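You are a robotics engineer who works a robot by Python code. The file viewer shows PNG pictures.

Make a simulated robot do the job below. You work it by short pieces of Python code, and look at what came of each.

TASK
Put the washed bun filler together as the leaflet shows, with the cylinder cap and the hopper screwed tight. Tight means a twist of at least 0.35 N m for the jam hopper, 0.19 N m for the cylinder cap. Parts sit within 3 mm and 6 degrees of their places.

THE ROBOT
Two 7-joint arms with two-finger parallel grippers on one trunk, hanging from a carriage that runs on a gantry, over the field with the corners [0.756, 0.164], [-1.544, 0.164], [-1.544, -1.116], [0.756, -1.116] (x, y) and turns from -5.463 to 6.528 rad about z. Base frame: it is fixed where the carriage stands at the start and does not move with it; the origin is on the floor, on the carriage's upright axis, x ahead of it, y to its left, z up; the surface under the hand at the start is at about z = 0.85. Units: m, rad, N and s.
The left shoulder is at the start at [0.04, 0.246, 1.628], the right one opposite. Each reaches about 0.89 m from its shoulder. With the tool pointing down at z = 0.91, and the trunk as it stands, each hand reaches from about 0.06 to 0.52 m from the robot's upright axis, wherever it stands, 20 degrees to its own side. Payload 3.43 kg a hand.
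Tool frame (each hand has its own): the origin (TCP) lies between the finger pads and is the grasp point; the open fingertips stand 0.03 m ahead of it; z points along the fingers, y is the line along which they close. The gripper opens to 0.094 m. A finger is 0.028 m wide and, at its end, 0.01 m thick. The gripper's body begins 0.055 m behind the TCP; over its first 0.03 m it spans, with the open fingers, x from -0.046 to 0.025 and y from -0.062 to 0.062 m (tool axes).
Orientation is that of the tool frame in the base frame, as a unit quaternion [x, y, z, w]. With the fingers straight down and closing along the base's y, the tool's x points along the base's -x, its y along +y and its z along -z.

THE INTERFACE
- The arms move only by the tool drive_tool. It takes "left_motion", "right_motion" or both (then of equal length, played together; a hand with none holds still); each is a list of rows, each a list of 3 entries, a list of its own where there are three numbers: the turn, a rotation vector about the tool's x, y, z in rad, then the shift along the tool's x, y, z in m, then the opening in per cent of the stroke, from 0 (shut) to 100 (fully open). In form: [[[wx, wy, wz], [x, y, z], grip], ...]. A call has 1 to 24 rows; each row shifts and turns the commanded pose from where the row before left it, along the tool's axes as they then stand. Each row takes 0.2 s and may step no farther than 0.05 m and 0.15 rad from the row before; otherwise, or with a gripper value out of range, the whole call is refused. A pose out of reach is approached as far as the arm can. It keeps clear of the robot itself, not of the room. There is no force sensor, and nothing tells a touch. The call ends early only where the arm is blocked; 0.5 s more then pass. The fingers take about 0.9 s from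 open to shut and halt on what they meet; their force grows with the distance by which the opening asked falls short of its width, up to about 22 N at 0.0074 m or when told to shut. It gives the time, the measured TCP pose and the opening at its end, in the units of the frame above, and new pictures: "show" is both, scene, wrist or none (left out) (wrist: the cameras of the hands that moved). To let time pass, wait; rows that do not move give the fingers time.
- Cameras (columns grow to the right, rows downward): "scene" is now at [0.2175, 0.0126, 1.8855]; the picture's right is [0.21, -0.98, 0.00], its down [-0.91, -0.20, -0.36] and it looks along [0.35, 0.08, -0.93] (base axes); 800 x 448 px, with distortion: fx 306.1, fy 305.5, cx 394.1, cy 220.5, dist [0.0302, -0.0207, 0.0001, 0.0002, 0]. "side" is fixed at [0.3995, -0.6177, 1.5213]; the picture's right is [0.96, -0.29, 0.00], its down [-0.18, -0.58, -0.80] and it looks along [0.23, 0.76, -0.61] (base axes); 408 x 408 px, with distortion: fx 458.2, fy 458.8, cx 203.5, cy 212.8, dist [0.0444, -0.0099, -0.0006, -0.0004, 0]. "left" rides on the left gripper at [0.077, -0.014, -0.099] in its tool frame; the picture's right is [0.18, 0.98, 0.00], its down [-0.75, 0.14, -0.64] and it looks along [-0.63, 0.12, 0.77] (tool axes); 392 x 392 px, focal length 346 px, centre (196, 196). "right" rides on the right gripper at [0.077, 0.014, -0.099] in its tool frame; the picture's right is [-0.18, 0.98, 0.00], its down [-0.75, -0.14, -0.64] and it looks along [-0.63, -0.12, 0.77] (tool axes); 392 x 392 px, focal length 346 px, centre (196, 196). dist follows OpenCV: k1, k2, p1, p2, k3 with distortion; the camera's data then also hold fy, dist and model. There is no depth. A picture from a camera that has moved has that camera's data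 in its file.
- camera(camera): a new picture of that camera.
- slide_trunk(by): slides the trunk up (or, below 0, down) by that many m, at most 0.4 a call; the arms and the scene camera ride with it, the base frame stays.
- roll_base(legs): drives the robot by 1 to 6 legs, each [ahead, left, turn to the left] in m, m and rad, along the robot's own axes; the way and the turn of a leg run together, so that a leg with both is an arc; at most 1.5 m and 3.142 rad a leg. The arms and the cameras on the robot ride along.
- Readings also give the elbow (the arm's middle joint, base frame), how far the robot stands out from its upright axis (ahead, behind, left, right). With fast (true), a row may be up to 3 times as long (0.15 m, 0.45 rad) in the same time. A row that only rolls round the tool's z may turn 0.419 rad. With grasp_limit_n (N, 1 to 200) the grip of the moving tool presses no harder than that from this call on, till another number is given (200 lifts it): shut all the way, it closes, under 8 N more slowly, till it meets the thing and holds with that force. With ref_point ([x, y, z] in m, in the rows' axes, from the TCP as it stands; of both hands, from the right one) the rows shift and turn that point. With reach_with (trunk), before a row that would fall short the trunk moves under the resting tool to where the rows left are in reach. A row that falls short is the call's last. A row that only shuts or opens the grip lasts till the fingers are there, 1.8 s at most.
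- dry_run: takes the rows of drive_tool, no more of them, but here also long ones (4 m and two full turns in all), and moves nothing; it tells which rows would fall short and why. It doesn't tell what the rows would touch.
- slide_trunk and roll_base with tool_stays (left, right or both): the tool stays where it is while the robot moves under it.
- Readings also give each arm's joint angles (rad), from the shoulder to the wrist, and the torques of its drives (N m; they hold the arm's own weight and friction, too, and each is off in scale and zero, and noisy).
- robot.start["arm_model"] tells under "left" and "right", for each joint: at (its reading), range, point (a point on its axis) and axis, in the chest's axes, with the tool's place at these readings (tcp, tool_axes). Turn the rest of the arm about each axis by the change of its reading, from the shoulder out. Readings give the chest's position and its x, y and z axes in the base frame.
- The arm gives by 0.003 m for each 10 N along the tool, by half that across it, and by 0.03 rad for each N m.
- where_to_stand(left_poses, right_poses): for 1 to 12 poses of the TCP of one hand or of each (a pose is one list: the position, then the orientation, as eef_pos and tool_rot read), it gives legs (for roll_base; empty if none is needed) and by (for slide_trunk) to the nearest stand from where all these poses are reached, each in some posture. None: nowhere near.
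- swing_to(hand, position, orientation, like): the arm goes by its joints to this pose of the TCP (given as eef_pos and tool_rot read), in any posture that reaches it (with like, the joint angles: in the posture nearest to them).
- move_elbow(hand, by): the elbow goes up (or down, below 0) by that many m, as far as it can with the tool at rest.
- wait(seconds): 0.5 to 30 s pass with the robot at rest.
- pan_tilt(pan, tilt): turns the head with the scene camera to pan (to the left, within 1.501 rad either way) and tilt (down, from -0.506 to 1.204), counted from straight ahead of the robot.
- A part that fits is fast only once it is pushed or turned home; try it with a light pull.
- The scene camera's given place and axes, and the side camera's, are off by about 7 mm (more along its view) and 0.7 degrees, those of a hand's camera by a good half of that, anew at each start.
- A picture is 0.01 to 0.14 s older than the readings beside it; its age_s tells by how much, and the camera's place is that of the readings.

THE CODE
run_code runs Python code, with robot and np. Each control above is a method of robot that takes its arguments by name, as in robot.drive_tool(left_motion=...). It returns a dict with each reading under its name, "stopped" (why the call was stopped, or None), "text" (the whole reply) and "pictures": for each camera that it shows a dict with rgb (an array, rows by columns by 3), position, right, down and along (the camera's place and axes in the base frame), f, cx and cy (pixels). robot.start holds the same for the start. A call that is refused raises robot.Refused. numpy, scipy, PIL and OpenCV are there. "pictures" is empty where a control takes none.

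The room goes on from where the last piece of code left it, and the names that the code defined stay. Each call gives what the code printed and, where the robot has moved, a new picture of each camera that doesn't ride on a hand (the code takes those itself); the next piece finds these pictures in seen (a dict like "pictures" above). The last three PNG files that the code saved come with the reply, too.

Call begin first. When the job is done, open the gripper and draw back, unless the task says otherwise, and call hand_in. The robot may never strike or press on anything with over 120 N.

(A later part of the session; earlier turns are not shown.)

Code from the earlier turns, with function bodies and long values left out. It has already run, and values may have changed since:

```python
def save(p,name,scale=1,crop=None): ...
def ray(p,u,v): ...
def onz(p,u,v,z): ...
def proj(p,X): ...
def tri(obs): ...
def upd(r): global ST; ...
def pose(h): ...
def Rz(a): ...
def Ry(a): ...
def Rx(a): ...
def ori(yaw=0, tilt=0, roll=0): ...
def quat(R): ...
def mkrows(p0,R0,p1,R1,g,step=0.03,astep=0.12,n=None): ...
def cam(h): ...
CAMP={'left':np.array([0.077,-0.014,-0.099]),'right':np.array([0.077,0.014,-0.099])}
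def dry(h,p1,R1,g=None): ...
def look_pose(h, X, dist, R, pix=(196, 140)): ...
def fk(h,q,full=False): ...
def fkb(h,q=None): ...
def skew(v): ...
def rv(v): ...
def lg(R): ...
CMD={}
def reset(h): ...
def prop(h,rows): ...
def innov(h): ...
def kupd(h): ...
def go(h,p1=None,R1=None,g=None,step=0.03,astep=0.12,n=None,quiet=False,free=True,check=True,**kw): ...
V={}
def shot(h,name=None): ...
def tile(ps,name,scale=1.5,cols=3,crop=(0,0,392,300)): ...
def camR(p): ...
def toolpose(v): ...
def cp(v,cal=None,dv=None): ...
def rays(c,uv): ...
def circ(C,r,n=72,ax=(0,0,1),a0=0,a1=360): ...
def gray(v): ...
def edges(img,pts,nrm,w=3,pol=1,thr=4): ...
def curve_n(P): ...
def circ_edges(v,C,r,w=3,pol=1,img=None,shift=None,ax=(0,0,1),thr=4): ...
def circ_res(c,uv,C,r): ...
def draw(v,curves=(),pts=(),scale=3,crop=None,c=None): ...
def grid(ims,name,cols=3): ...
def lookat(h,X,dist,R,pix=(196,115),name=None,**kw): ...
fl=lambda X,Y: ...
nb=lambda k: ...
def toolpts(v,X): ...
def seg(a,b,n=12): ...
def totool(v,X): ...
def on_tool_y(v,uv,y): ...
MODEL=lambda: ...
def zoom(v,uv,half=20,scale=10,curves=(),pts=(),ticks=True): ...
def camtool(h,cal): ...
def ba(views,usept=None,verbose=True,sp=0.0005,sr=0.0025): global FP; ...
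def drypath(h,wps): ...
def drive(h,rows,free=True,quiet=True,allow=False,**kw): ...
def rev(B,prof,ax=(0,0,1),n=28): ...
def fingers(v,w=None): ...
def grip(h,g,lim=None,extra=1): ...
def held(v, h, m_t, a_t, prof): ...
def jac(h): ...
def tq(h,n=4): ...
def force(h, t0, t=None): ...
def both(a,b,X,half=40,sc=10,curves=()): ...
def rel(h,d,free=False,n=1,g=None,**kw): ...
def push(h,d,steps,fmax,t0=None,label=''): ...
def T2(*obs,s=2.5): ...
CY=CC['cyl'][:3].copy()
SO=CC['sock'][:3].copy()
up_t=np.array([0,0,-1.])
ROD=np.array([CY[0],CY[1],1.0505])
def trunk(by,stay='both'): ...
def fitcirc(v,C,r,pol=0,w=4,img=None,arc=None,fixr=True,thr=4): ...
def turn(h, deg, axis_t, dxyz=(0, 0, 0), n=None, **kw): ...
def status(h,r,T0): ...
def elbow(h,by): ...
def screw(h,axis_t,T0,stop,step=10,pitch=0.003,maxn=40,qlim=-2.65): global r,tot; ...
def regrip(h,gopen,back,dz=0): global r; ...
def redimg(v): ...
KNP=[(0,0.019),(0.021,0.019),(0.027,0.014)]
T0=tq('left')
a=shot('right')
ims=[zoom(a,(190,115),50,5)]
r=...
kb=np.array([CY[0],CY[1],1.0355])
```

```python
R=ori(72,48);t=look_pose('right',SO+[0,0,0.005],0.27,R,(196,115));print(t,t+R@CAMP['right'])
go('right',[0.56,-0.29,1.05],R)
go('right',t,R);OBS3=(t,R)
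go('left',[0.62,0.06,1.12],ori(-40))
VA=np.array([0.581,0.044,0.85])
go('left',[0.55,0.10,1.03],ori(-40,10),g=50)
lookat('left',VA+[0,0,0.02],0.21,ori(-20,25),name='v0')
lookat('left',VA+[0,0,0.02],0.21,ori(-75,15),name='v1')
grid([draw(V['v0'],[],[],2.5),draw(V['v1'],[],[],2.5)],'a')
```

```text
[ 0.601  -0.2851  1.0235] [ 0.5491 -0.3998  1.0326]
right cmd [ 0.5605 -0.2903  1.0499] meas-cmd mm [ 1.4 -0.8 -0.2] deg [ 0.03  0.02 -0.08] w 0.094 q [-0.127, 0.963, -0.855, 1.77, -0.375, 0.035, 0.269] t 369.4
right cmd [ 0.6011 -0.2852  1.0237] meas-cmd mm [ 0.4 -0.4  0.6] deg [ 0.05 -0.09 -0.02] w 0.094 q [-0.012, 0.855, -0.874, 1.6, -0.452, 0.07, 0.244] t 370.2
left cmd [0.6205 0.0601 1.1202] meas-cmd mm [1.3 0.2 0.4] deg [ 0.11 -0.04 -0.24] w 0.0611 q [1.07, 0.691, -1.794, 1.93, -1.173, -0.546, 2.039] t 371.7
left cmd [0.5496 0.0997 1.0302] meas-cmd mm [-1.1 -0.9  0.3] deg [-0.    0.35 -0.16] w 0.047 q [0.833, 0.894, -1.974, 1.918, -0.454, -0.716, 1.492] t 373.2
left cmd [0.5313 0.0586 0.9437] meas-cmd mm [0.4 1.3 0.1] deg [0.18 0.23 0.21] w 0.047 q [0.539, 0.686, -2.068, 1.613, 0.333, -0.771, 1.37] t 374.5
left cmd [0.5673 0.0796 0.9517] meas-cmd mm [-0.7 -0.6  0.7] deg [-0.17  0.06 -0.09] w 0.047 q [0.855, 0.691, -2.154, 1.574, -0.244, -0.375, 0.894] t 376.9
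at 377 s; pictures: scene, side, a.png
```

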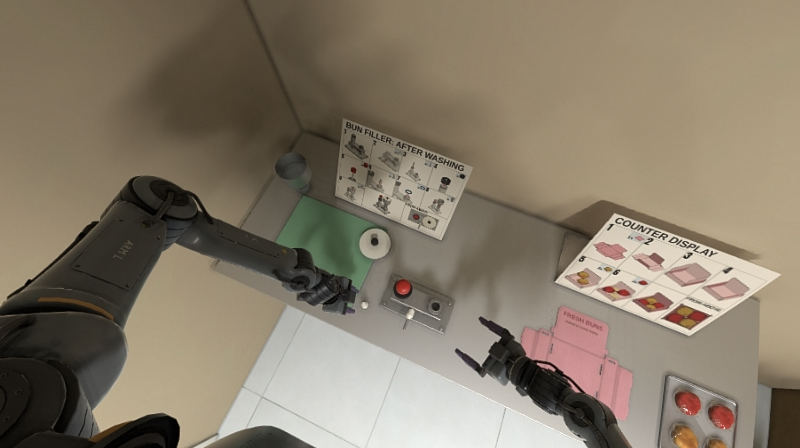

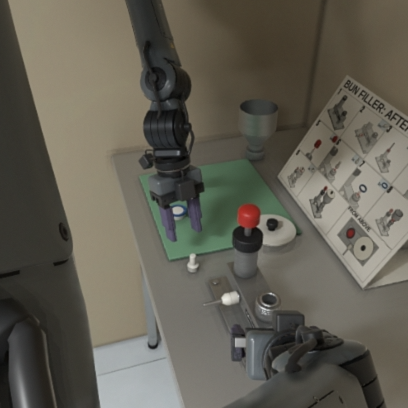

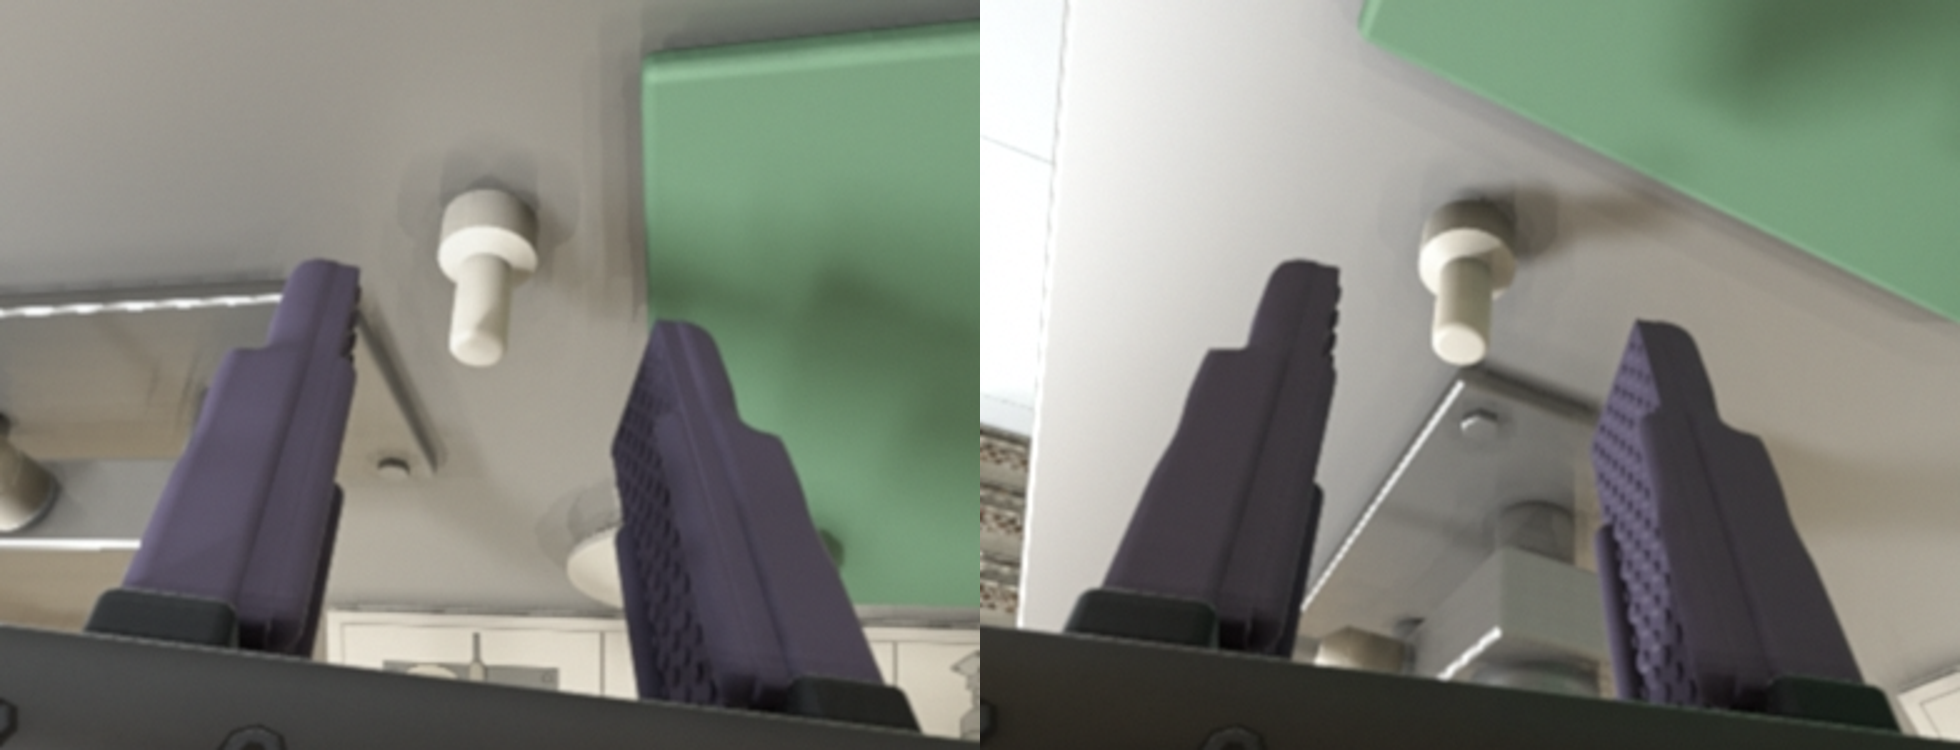

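```python
vt,e=T2(('v0',476,350),('v1',479,346));print(vt,e)
VA=np.array([vt[0],vt[1],0.85]);VAP=[(0.004,0.0113),(0.016,0.0113),(0.016,0.006),(vt[2]-0.85,0.005)]
Rv=ori(-55)
go('left',[VA[0],VA[1],0.94],Rv,g=30,step=0.015)
shot('left','v2')
grid([zoom(V[n],proj(cp(V[n]),VA+[0,0,.02]),45,7,rev(VA,VAP)) for n in('v0','v1','v2')],'a')
grid([zoom(V[n],proj(cp(V[n]),SO),35,8,[circ(SO,0.012,24),circ(SO-[0,0,0.02],0.012,24)]) for n in('r2','r4','r5','r6')],'b',4)
```

```text
[0.5779 0.0424 0.891 ] [0.0001, 0.0001]
left cmd [0.5776 0.0425 0.9398] meas-cmd mm [-1.1  0.5 -0.9] deg [-0.1   0.05 -0.18] w 0.0282 q [0.773, 0.482, -1.943, 1.424, -0.684, -0.576, 1.414] t 378.2
at 378 s; pictures: scene, side, a.png
```

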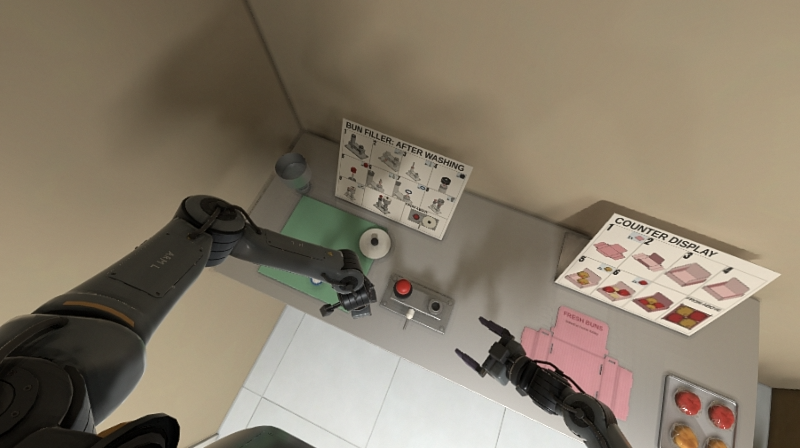

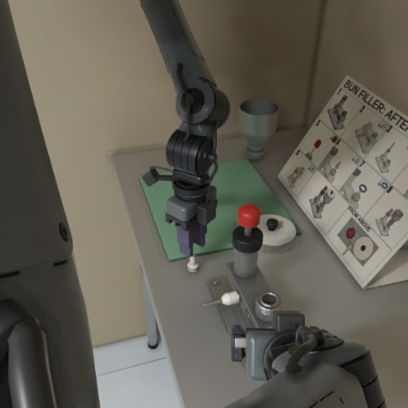

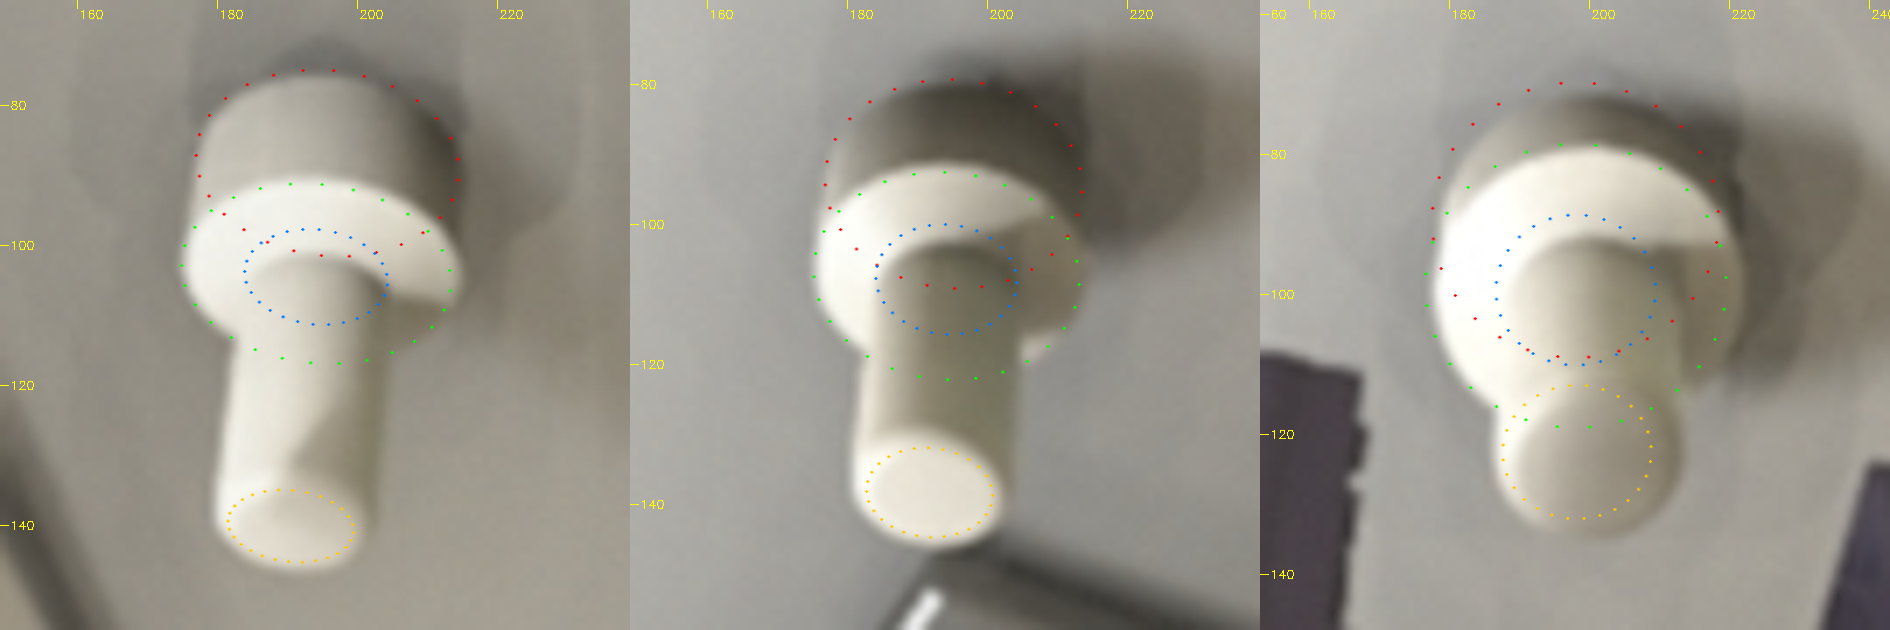

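```python
c=onz(cp(V['v2']),199.8,123.2,0.891);print(c)
VA[:2]=c[:2];VAP=[(0.004,0.0115),(0.016,0.0115),(0.017,0.006),(0.041,0.005)]
go('left',[VA[0],VA[1],0.906],Rv,g=24,step=0.01)
grip('left',0,5,4);grip('left',0,200,2)
zg=CMD['left'][0][2];va_t=np.array([0,0,zg-0.85])
go('left',[VA[0],VA[1],0.96],step=0.015)
shot('left','v3')
go('left',[0.56,0.04,1.06],ori(-30))
go('left',[0.55,-0.06,1.10],ori(-15))
go('left',[0.58,-0.17,1.09],ori(0))
Rv2=ori(0)
go('left',[SO[0],SO[1],1.06],Rv2)
go('left',[SO[0]+0.0005,SO[1],SO[2]+0.008+va_t[2]],Rv2,step=0.012)
shot('left','v4');shot('right','v5')
sock=[circ(SO,0.012,28),circ(SO-[0,0,0.004],0.0215,28)]
cv=sock+held(V['v4'],'left',va_t,up_t,VAP[:2])
grid([zoom(V[n],proj(cp(V[n]),SO+[0,0,0.01]),50,8,c) for c in(cv,()) for n in('v4','v5')],'a',2)
```

```text
[0.5785 0.0428 0.891 ]
left cmd [0.5783 0.0427 0.9061] meas-cmd mm [-0.8 -0.3  0.5] deg [-0.1   0.05 -0.18] w 0.0231 q [0.737, 0.415, -1.974, 1.278, -0.613, -0.513, 1.367] t 379.3
left width 0.0123 inn [-0.5 -0.2  0.3]
left width 0.0116 inn [-0.5 -0.2  0.3]
left cmd [0.5788 0.0427 0.9597] meas-cmd mm [ 1.1 -0.4 -1.4] deg [-0.08  0.04 -0.14] w 0.0116 q [0.81, 0.508, -1.939, 1.501, -0.733, -0.593, 1.461] t 383.4
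left cmd [0.5604 0.0402 1.0598] meas-cmd mm [ 1.4  0.6 -0.7] deg [ 0.08 -0.14 -0.02] w 0.0116 q [0.817, 0.651, -1.737, 1.869, -1.082, -0.745, 2.126] t 384.6
left cmd [ 0.5499 -0.0602  1.1004] meas-cmd mm [-0.1 -0.6  1.2] deg [-0.03 -0.23  0.05] w 0.0116 q [0.915, 0.34, -1.77, 1.855, -1.328, -0.714, 2.794] t 385.9
left cmd [ 0.5803 -0.17    1.0906] meas-cmd mm [0.4 0.  1.5] deg [-0.11 -0.    0.34] w 0.0116 q [0.88, 0.024, -1.691, 1.477, -1.353, -0.672, 2.991] t 387.1
left cmd [ 0.6508 -0.1601  1.0599] meas-cmd mm [-0.3  1.2 -0.3] deg [-0.    0.23  0.23] w 0.0116 q [0.92, 0.012, -1.7, 1.227, -1.199, -0.56, 2.721] t 388.2
left cmd [ 0.6517 -0.1603  1.0185] meas-cmd mm [ 1.3  0.6 -1.2] deg [0.   0.11 0.23] w 0.0116 q [0.866, -0.026, -1.74, 1.082, -1.082, -0.545, 2.602] t 389.4
at 389 s; pictures: scene, side, a.png
```

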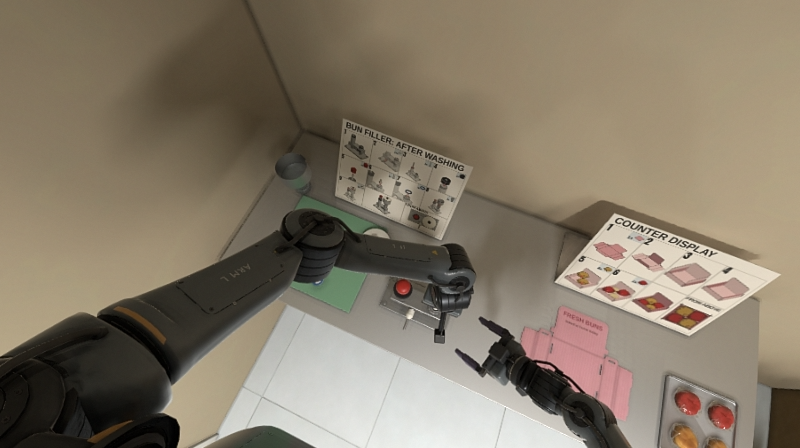

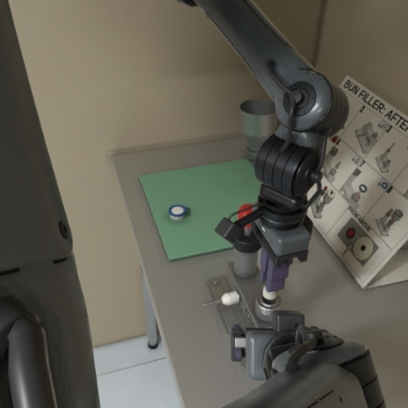

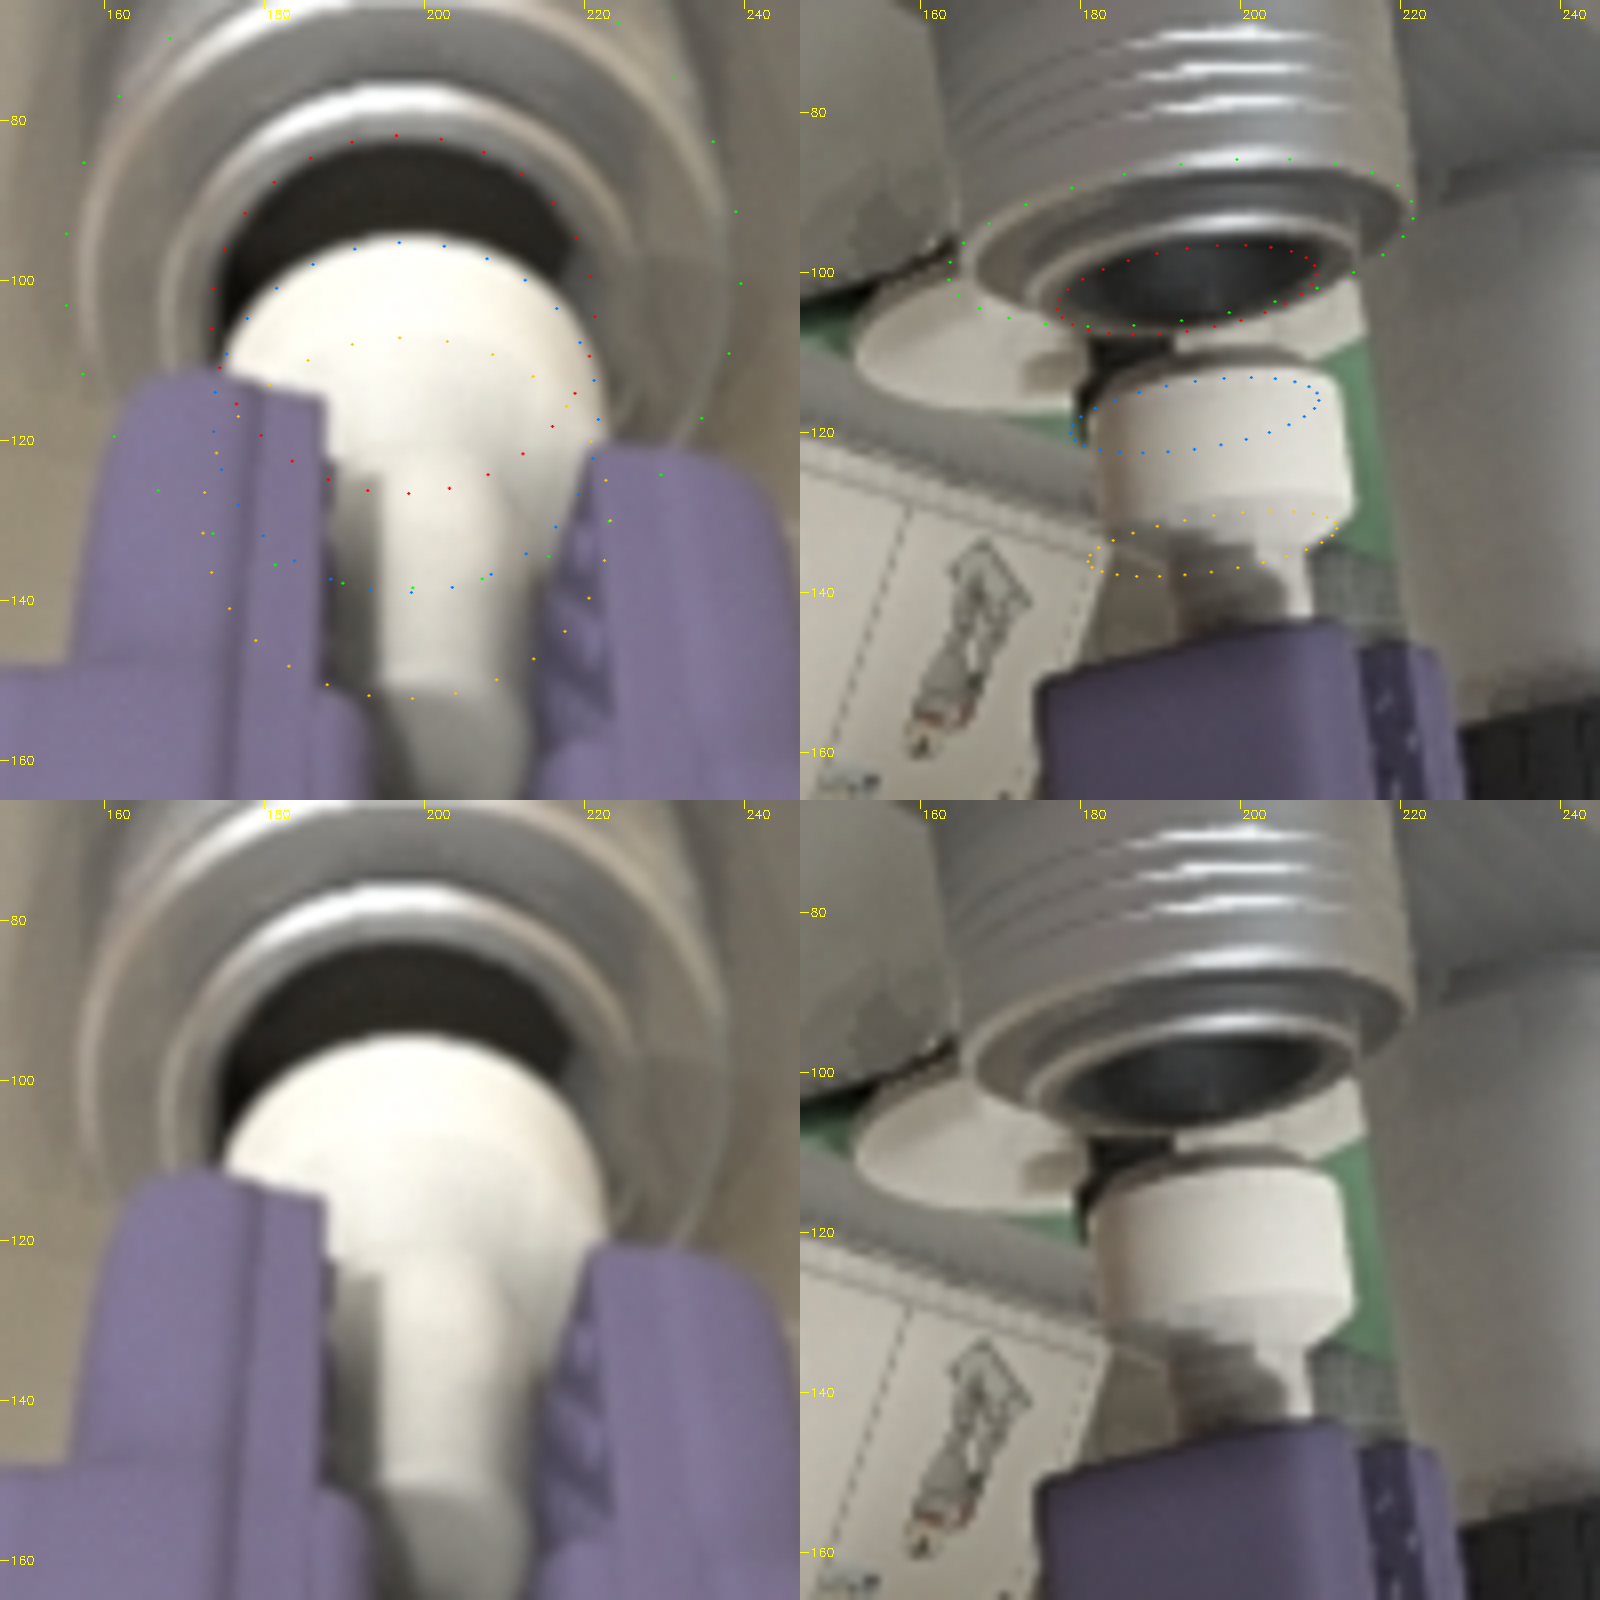

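```python
rel('left',[0,-0.0008,-0.005],n=2)
T0=tq('left')
push('left',[0,0,-0.002],16,4.5,T0)
shot('left','v4');shot('right','v5')
grid([zoom(V[n],proj(cp(V[n]),SO+[0,0,0.005]),50,8) for n in('v4','v5')],'a',2)
```

```text
0 cmd [ 0.6517 -0.1611  1.0115] inn [ 0.7 -0.2  0.2] F [ 0.  -0.5 -1.4] w 0.0116
1 cmd [ 0.6517 -0.1611  1.0095] inn [-0.5  0.7  0.9] F [ 0.  -0.3 -0.8] w 0.0116
2 cmd [ 0.6517 -0.1611  1.0075] inn [-0.4 -1.8  0.3] F [-0.2 -0.6 -1.8] w 0.0116
3 cmd [ 0.6517 -0.1611  1.0055] inn [-0.  -1.3 -1.2] F [ 0.2 -0.8 -2.3] w 0.0116
4 cmd [ 0.6517 -0.1611  1.0035] inn [-0.4 -1.2  0.3] F [ 0.  -0.5 -1.3] w 0.0116
5 cmd [ 0.6517 -0.1611  1.0015] inn [0.3 0.5 0.1] F [-0.1 -0.3 -0.7] w 0.0116
6 cmd [ 0.6517 -0.1611  0.9995] inn [-0.5 -1.1  0. ] F [-0.3 -0.5 -1.9] w 0.0116
7 cmd [ 0.6517 -0.1611  0.9975] inn [ 0.1 -0.6  0.2] F [-0.  -0.4 -1.1] w 0.0116
8 cmd [ 0.6517 -0.1611  0.9955] inn [-0.1  0.8  0.6] F [-0.1 -0.4 -1.1] w 0.0116
9 cmd [ 0.6517 -0.1611  0.9935] inn [ 0.3 -0.8 -0.1] F [-0.1 -0.5 -1.9] w 0.0116
10 cmd [ 0.6517 -0.1611  0.9915] inn [-0.3 -0.6  0.8] F [-0.1 -0.4 -1.7] w 0.0116
11 cmd [ 0.6517 -0.1611  0.9895] inn [-0.5  0.2  0.7] F [-0.2 -0.1 -2.9] w 0.0116
12 cmd [ 0.6517 -0.1611  0.9875] inn [-0.4  0.1  2.7] F [ 1.2 -1.4 -7.8] w 0.0116
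at 399 s; pictures: scene, side, a.png
```

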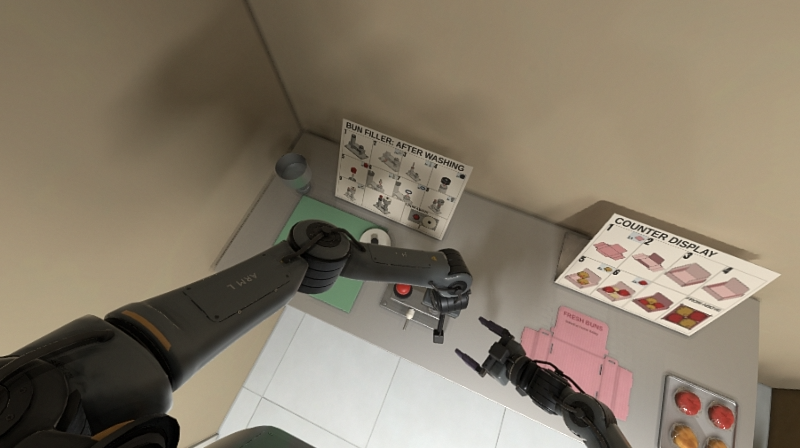

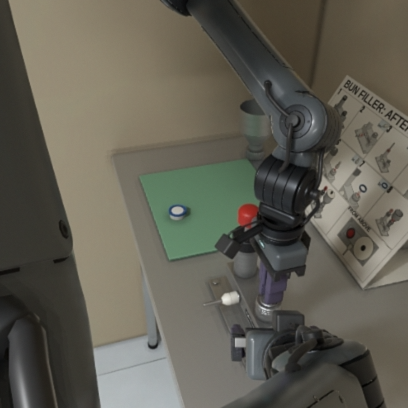

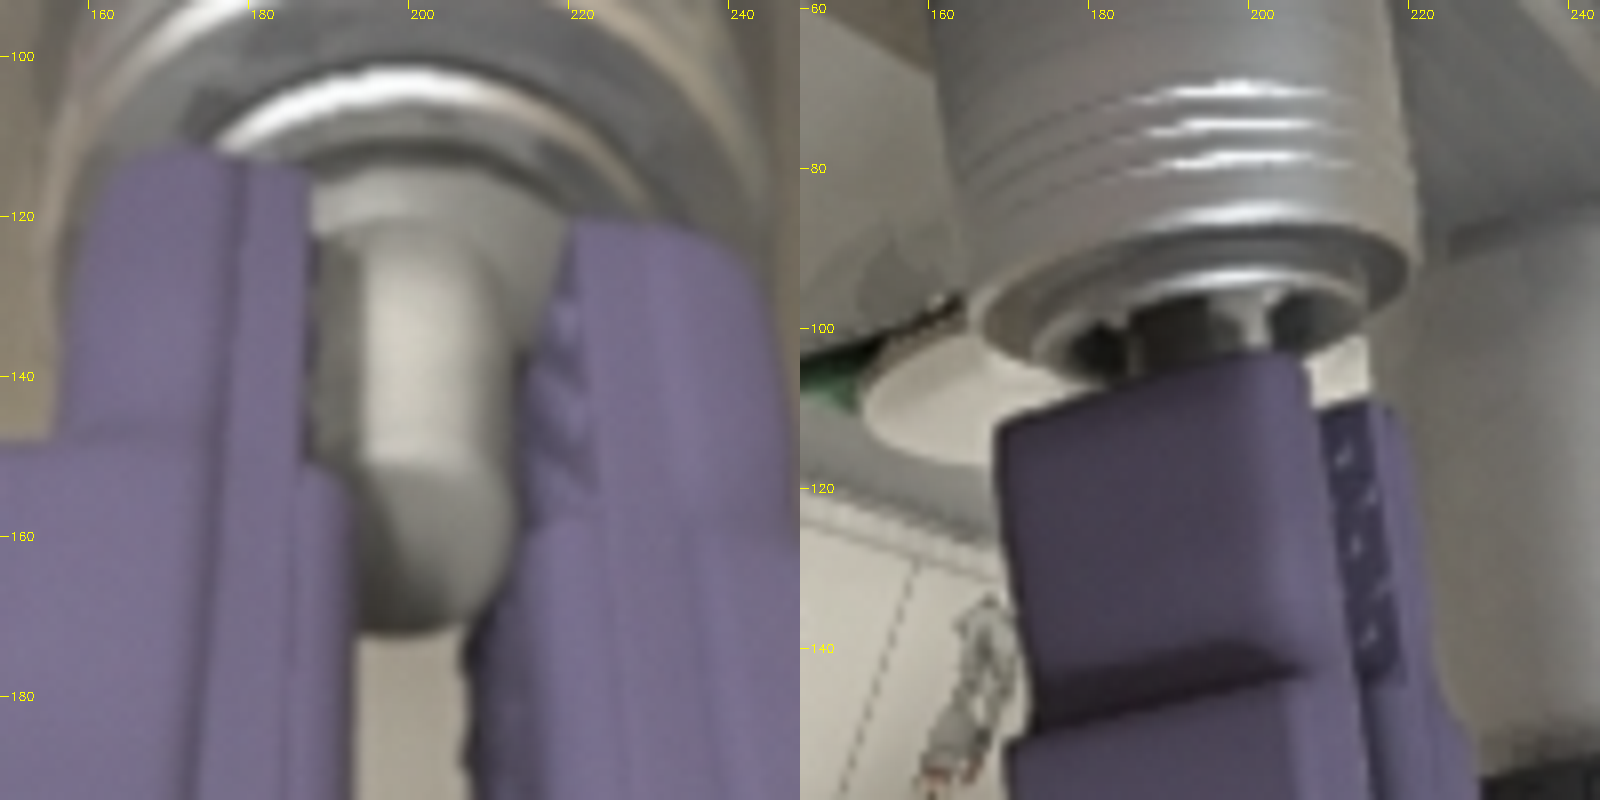

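```python
push('left',[0,0,-0.001],3,13,T0)
go('left',CMD['left'][0]*[1,1,0]+[0,0,0.9895],free=False,check=False)
grip('left',35,None,2)
rel('left',[0,0,0.05],n=4,free=True)
shot('left','v4');shot('right','v5')
cv=sock+rev([SO[0],SO[1],0.934],VAP[2:])
grid([zoom(V[n],proj(cp(V[n]),SO+[0,0,0.005]),50,8,cv) for n in('v4','v5')],'a',2)
go('left',[0.64,-0.17,1.11],ori(-10))
go('left',[0.56,-0.08,1.13],ori(-30))
go('left',[0.56,0.08,1.08],ori(-30),g=70)
RG=np.array([0.592,0.218,0.875])
lookat('left',RG,0.21,ori(-10,30),name='g0')
lookat('left',RG,0.21,ori(-70,10),name='g1')
grid([draw(V['g0'],[],[],2.5),draw(V['g1'],[],[],2.5)],'c')
```

```text
0 cmd [ 0.6517 -0.1611  0.9865] inn [-0.3  0.1  3.6] F [  1.8  -2.1 -10.9] w 0.0116
1 cmd [ 0.6517 -0.1611  0.9855] inn [-0.3  0.   4.6] F [  2.7  -3.  -14.4] w 0.0116
left cmd [ 0.6517 -0.1611  0.9895] meas-cmd mm [-0.4  0.1  0.7] deg [0.11 0.09 0.06] w 0.0116 q [0.84, -0.07, -1.791, 0.965, -1.002, -0.501, 2.539] t 399.9
left width 0.0329 inn [ 0.6 -0.9 -0.5]
left cmd [ 0.6399 -0.1699  1.1098] meas-cmd mm [-0.2  0.1 -0.7] deg [-0.24 -0.09  0.02] w 0.0329 q [0.986, 0.017, -1.672, 1.388, -1.339, -0.555, 2.73] t 403.5
left cmd [ 0.5598 -0.0801  1.1299] meas-cmd mm [-0.5 -0.3 -0.2] deg [-0.25 -0.05 -0.02] w 0.0329 q [1.098, 0.246, -1.888, 1.894, -1.297, -0.572, 2.684] t 405.0
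left cmd [0.5605 0.0798 1.0806] meas-cmd mm [ 1.1 -0.6  1.2] deg [ 0.25  0.05 -0.13] w 0.0659 q [1.082, 0.714, -2.037, 1.977, -0.944, -0.632, 2.19] t 406.6
left cmd [0.5344 0.2252 0.9443] meas-cmd mm [-0.1  1.9  0.6] deg [ 0.22 -0.05 -0.16] w 0.0659 q [0.511, 0.942, -2.131, 1.541, 0.559, -0.517, 1.429] t 408.6
left cmd [0.5781 0.2455 0.9591] meas-cmd mm [ 0.4 -0.3 -1.3] deg [ 0.03  0.02 -0.22] w 0.0659 q [0.894, 0.955, -2.166, 1.51, -0.258, -0.194, 0.789] t 411.2
at 411 s; pictures: scene, side, a.png, c.png
```

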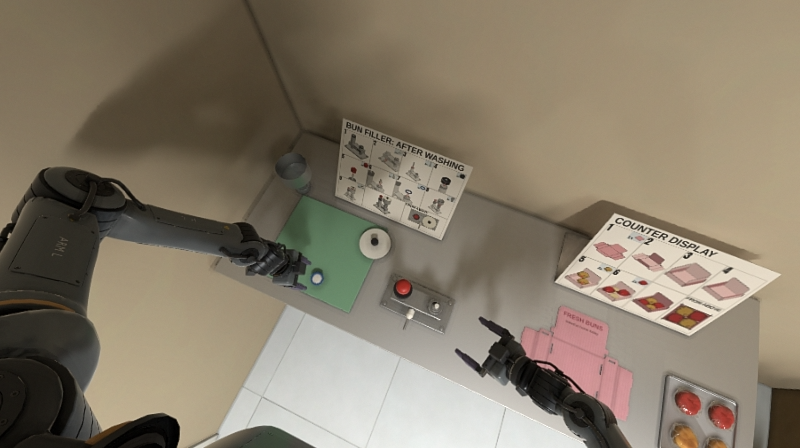

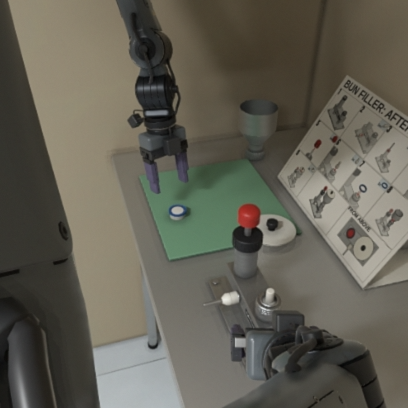

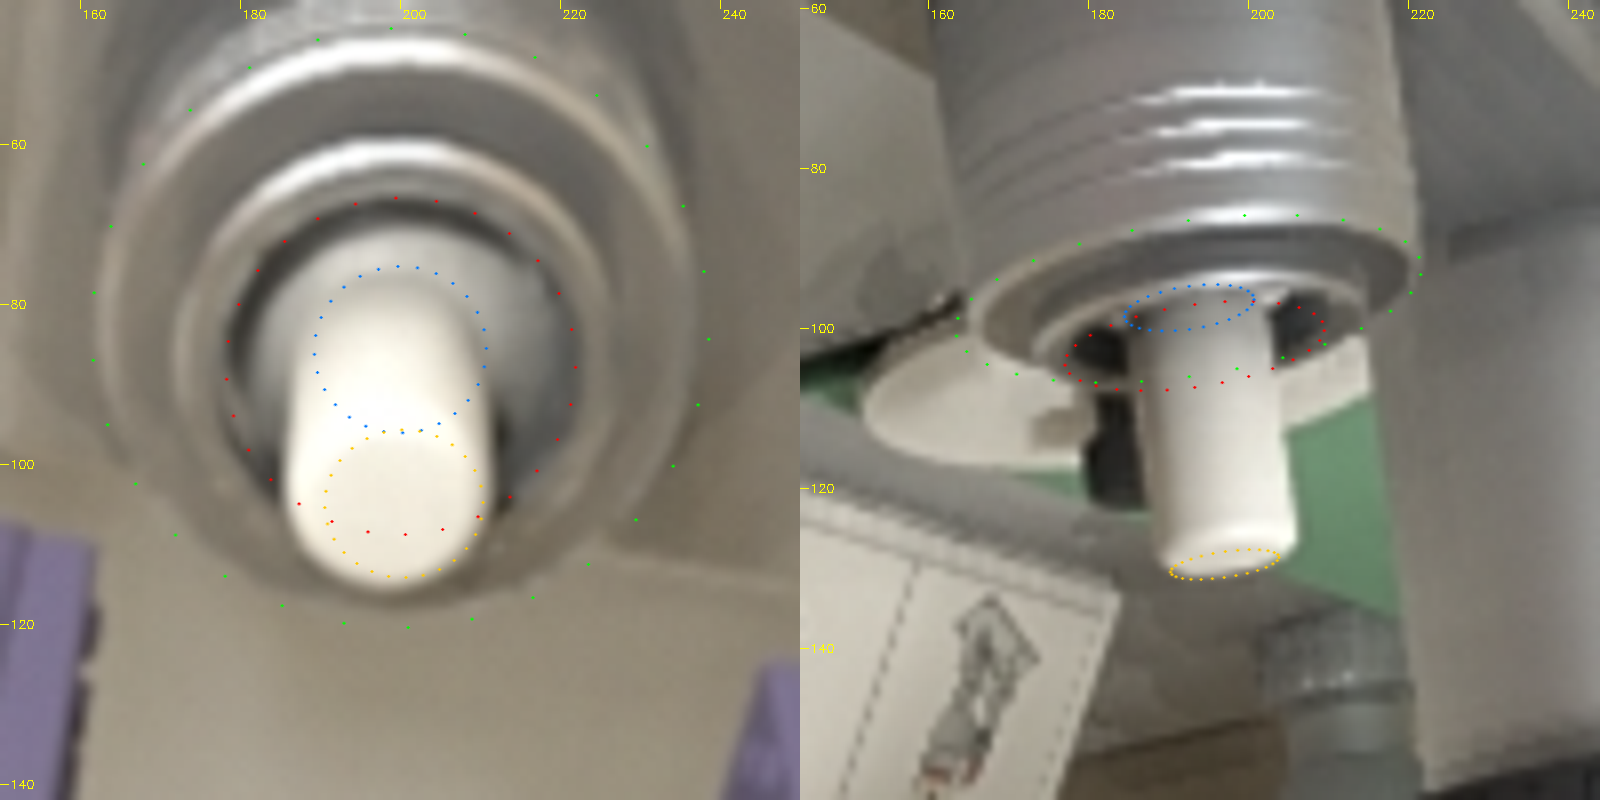

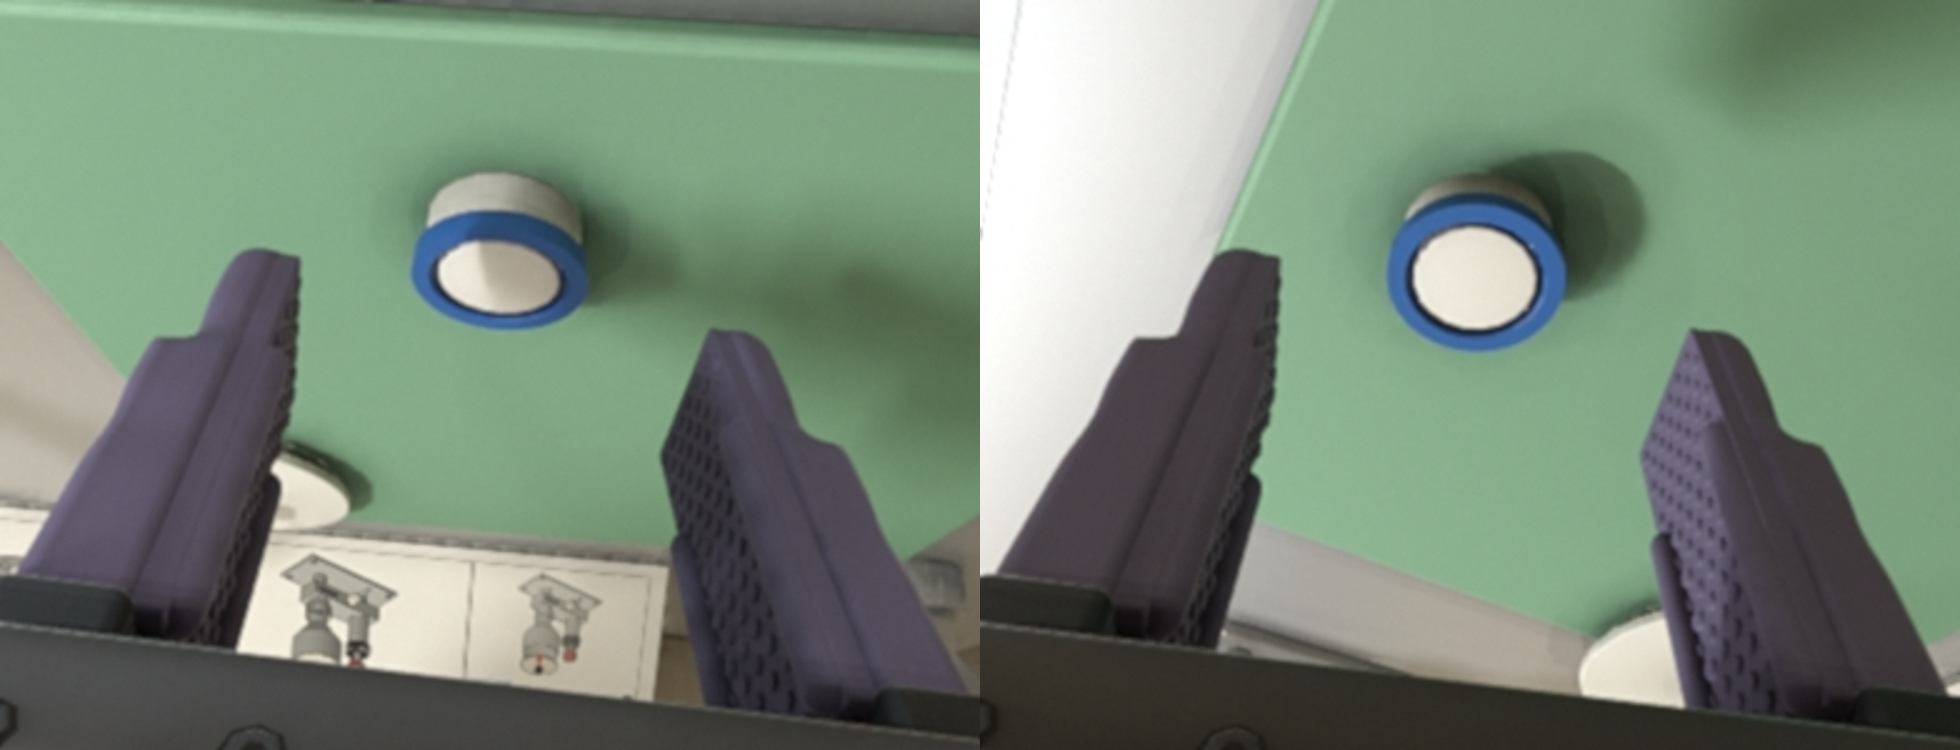

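```python
wc,e=T2(('g0',498.5,277),('g1',494.5,277.5));print(wc,e)
def rimg(v): return v['rgb'][...,0].astype(float)
for n in('g0','g1'):
    print(n,'white',fitcirc(V[n],wc,0.0148,-1,w=3,img=rimg(V[n]),fixr=False,thr=15)[:2])
    print(n,'outer',fitcirc(V[n],wc,0.021,1,w=3,img=gray(V[n]),arc=lambda P,N:N[:,1]>0.1,fixr=False,thr=8)[:2])
    print(n,'base',fitcirc(V[n],[wc[0],wc[1],0.857],0.0195,1,w=3,img=V[n]['rgb'][...,1].astype(float)-V[n]['rgb'][...,0],arc=lambda P,N:N[:,1]<-0.6,fixr=False,thr=4)[:2])
RGP=[(0,0.021),(-0.005,0.021),(0,0.016),(0.857-wc[2],0.0195)]
grid([zoom(V[n],proj(cp(V[n]),wc),45,9,c) for c in(rev(wc,RGP),()) for n in('g0','g1')],'a',2)
```

```text
[0.5907 0.2195 0.8748] [0.0002, 0.0002]
g0 white (array([0.5913, 0.2196, 0.8748]), np.float64(0.014471331369736162))
g0 outer (array([0.593 , 0.2197, 0.8748]), np.float64(0.020751611618439768))
numpy/_core/_methods.py:222: RuntimeWarning: Degrees of freedom <= 0 for slice
  ret = _var(a, axis=axis, dtype=dtype, out=out, ddof=ddof,
numpy/_core/_methods.py:180: RuntimeWarning: invalid value encountered in divide
  arrmean = um.true_divide(arrmean, div, out=arrmean,
numpy/_core/_methods.py:214: RuntimeWarning: invalid value encountered in scalar divide
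  ret = ret.dtype.type(ret / rcount)
g0 base (array([0.5907, 0.2195, 0.857 ]), np.float64(0.0195))
g1 white (array([0.5911, 0.2185, 0.8748]), np.float64(0.01438175877508491))
g1 outer (array([0.5917, 0.218 , 0.8748]), np.float64(0.020734459265298235))
g1 base (array([0.5907, 0.2195, 0.857 ]), np.float64(0.0195))
at 411 s; pictures: a.png
```

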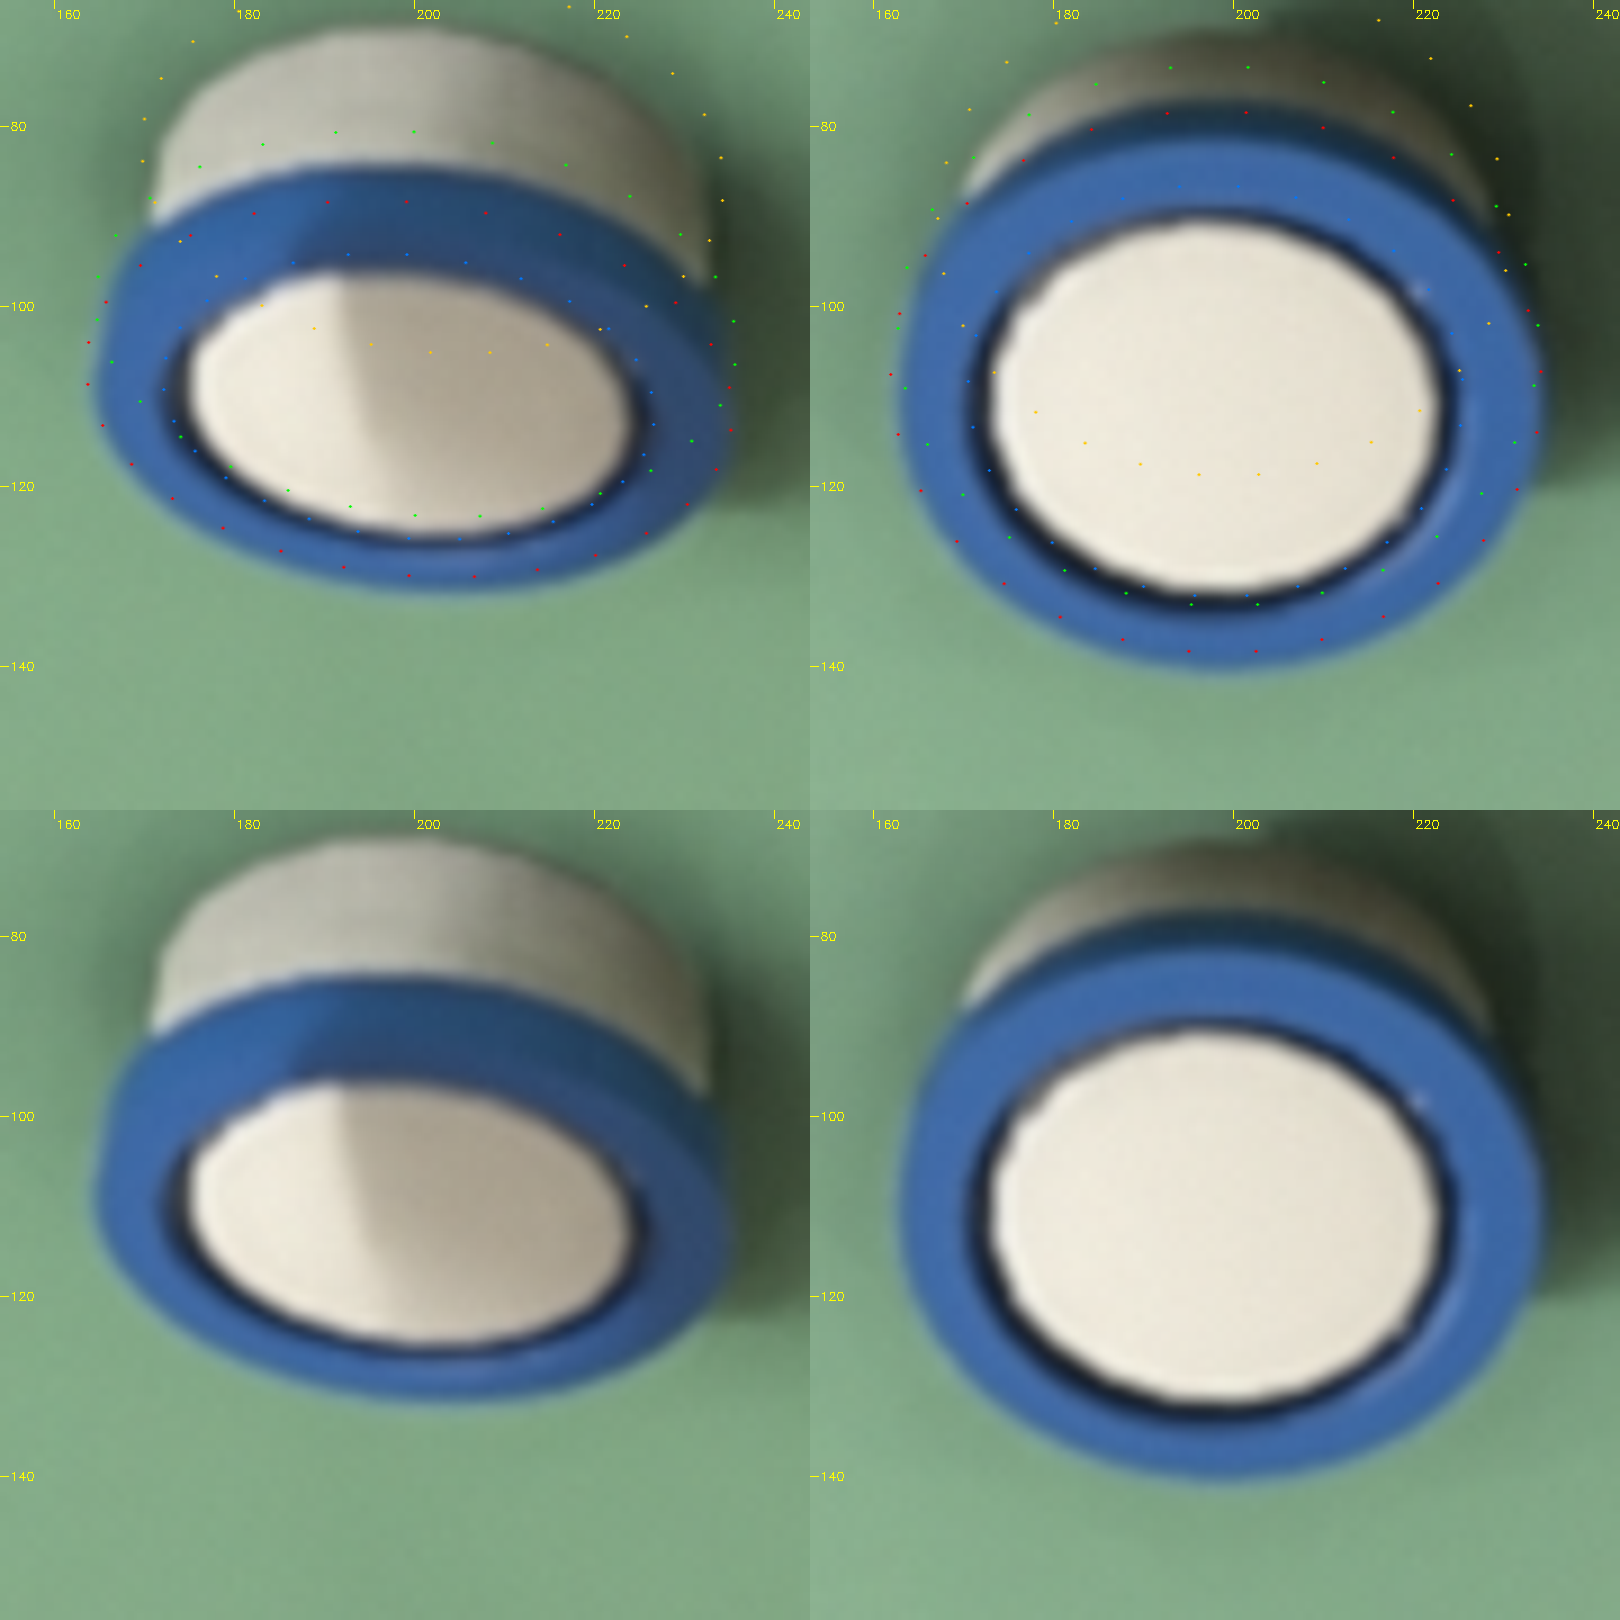

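```python
RG=np.array([0.5912,0.2190,0.8765]);Rr=ori(-10)
go('left',[RG[0],RG[1],0.925],Rr,g=58,step=0.015)
def blueimg(v): a=v['rgb'].astype(float);return a[...,2]-a[...,1]
def ringfit(n,z):
    C,r_,E,sd=fitcirc(V[n],[RG[0],RG[1],z],0.0145,-1,w=5,img=rimg(V[n]),fixr=False,thr=15);print(n,C,r_,sd,totool(V[n],C));return C
shot('left','g2');C=ringfit('g2',0.876)
o=totool(V['g2'],C);d=CMD['left'][1]@np.array([o[0],o[1],0])
go('left',[CMD['left'][0][0]+d[0],CMD['left'][0][1]+d[1],0.900],step=0.008)
shot('left','g3');C=ringfit('g3',0.876)
RGP=[(0,0.0207),(-0.004,0.0207),(0,0.016),(0.859-0.8765,0.019)]
grid([draw(V['g3'],rev([C[0],C[1],0.8765],RGP)+[fingers(V['g3'])],[],5,(90,60,310,220))],'a')
```

```text
left cmd [0.5916 0.2186 0.9249] meas-cmd mm [ 1.4 -1.3 -0.2] deg [ 0.11 -0.01  0.13] w 0.0548 q [0.693, 0.808, -1.833, 1.363, -0.538, -0.387, 1.82] t 413.4
g2 [0.591  0.2193 0.876 ] 0.01415944235690182 0.19091384877298823 [0.001  0.0007 0.0489]
left cmd [0.59   0.2197 0.9002] meas-cmd mm [-2.6  0.7  0.9] deg [ 0.21  0.11 -0.02] w 0.0548 q [0.653, 0.752, -1.833, 1.253, -0.497, -0.347, 1.787] t 414.5
g3 [0.5901 0.2194 0.876 ] 0.014044776665442401 0.30329195814615434 [-0.0008 -0.0004  0.0244]
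at 414 s; pictures: scene, side, a.png
```

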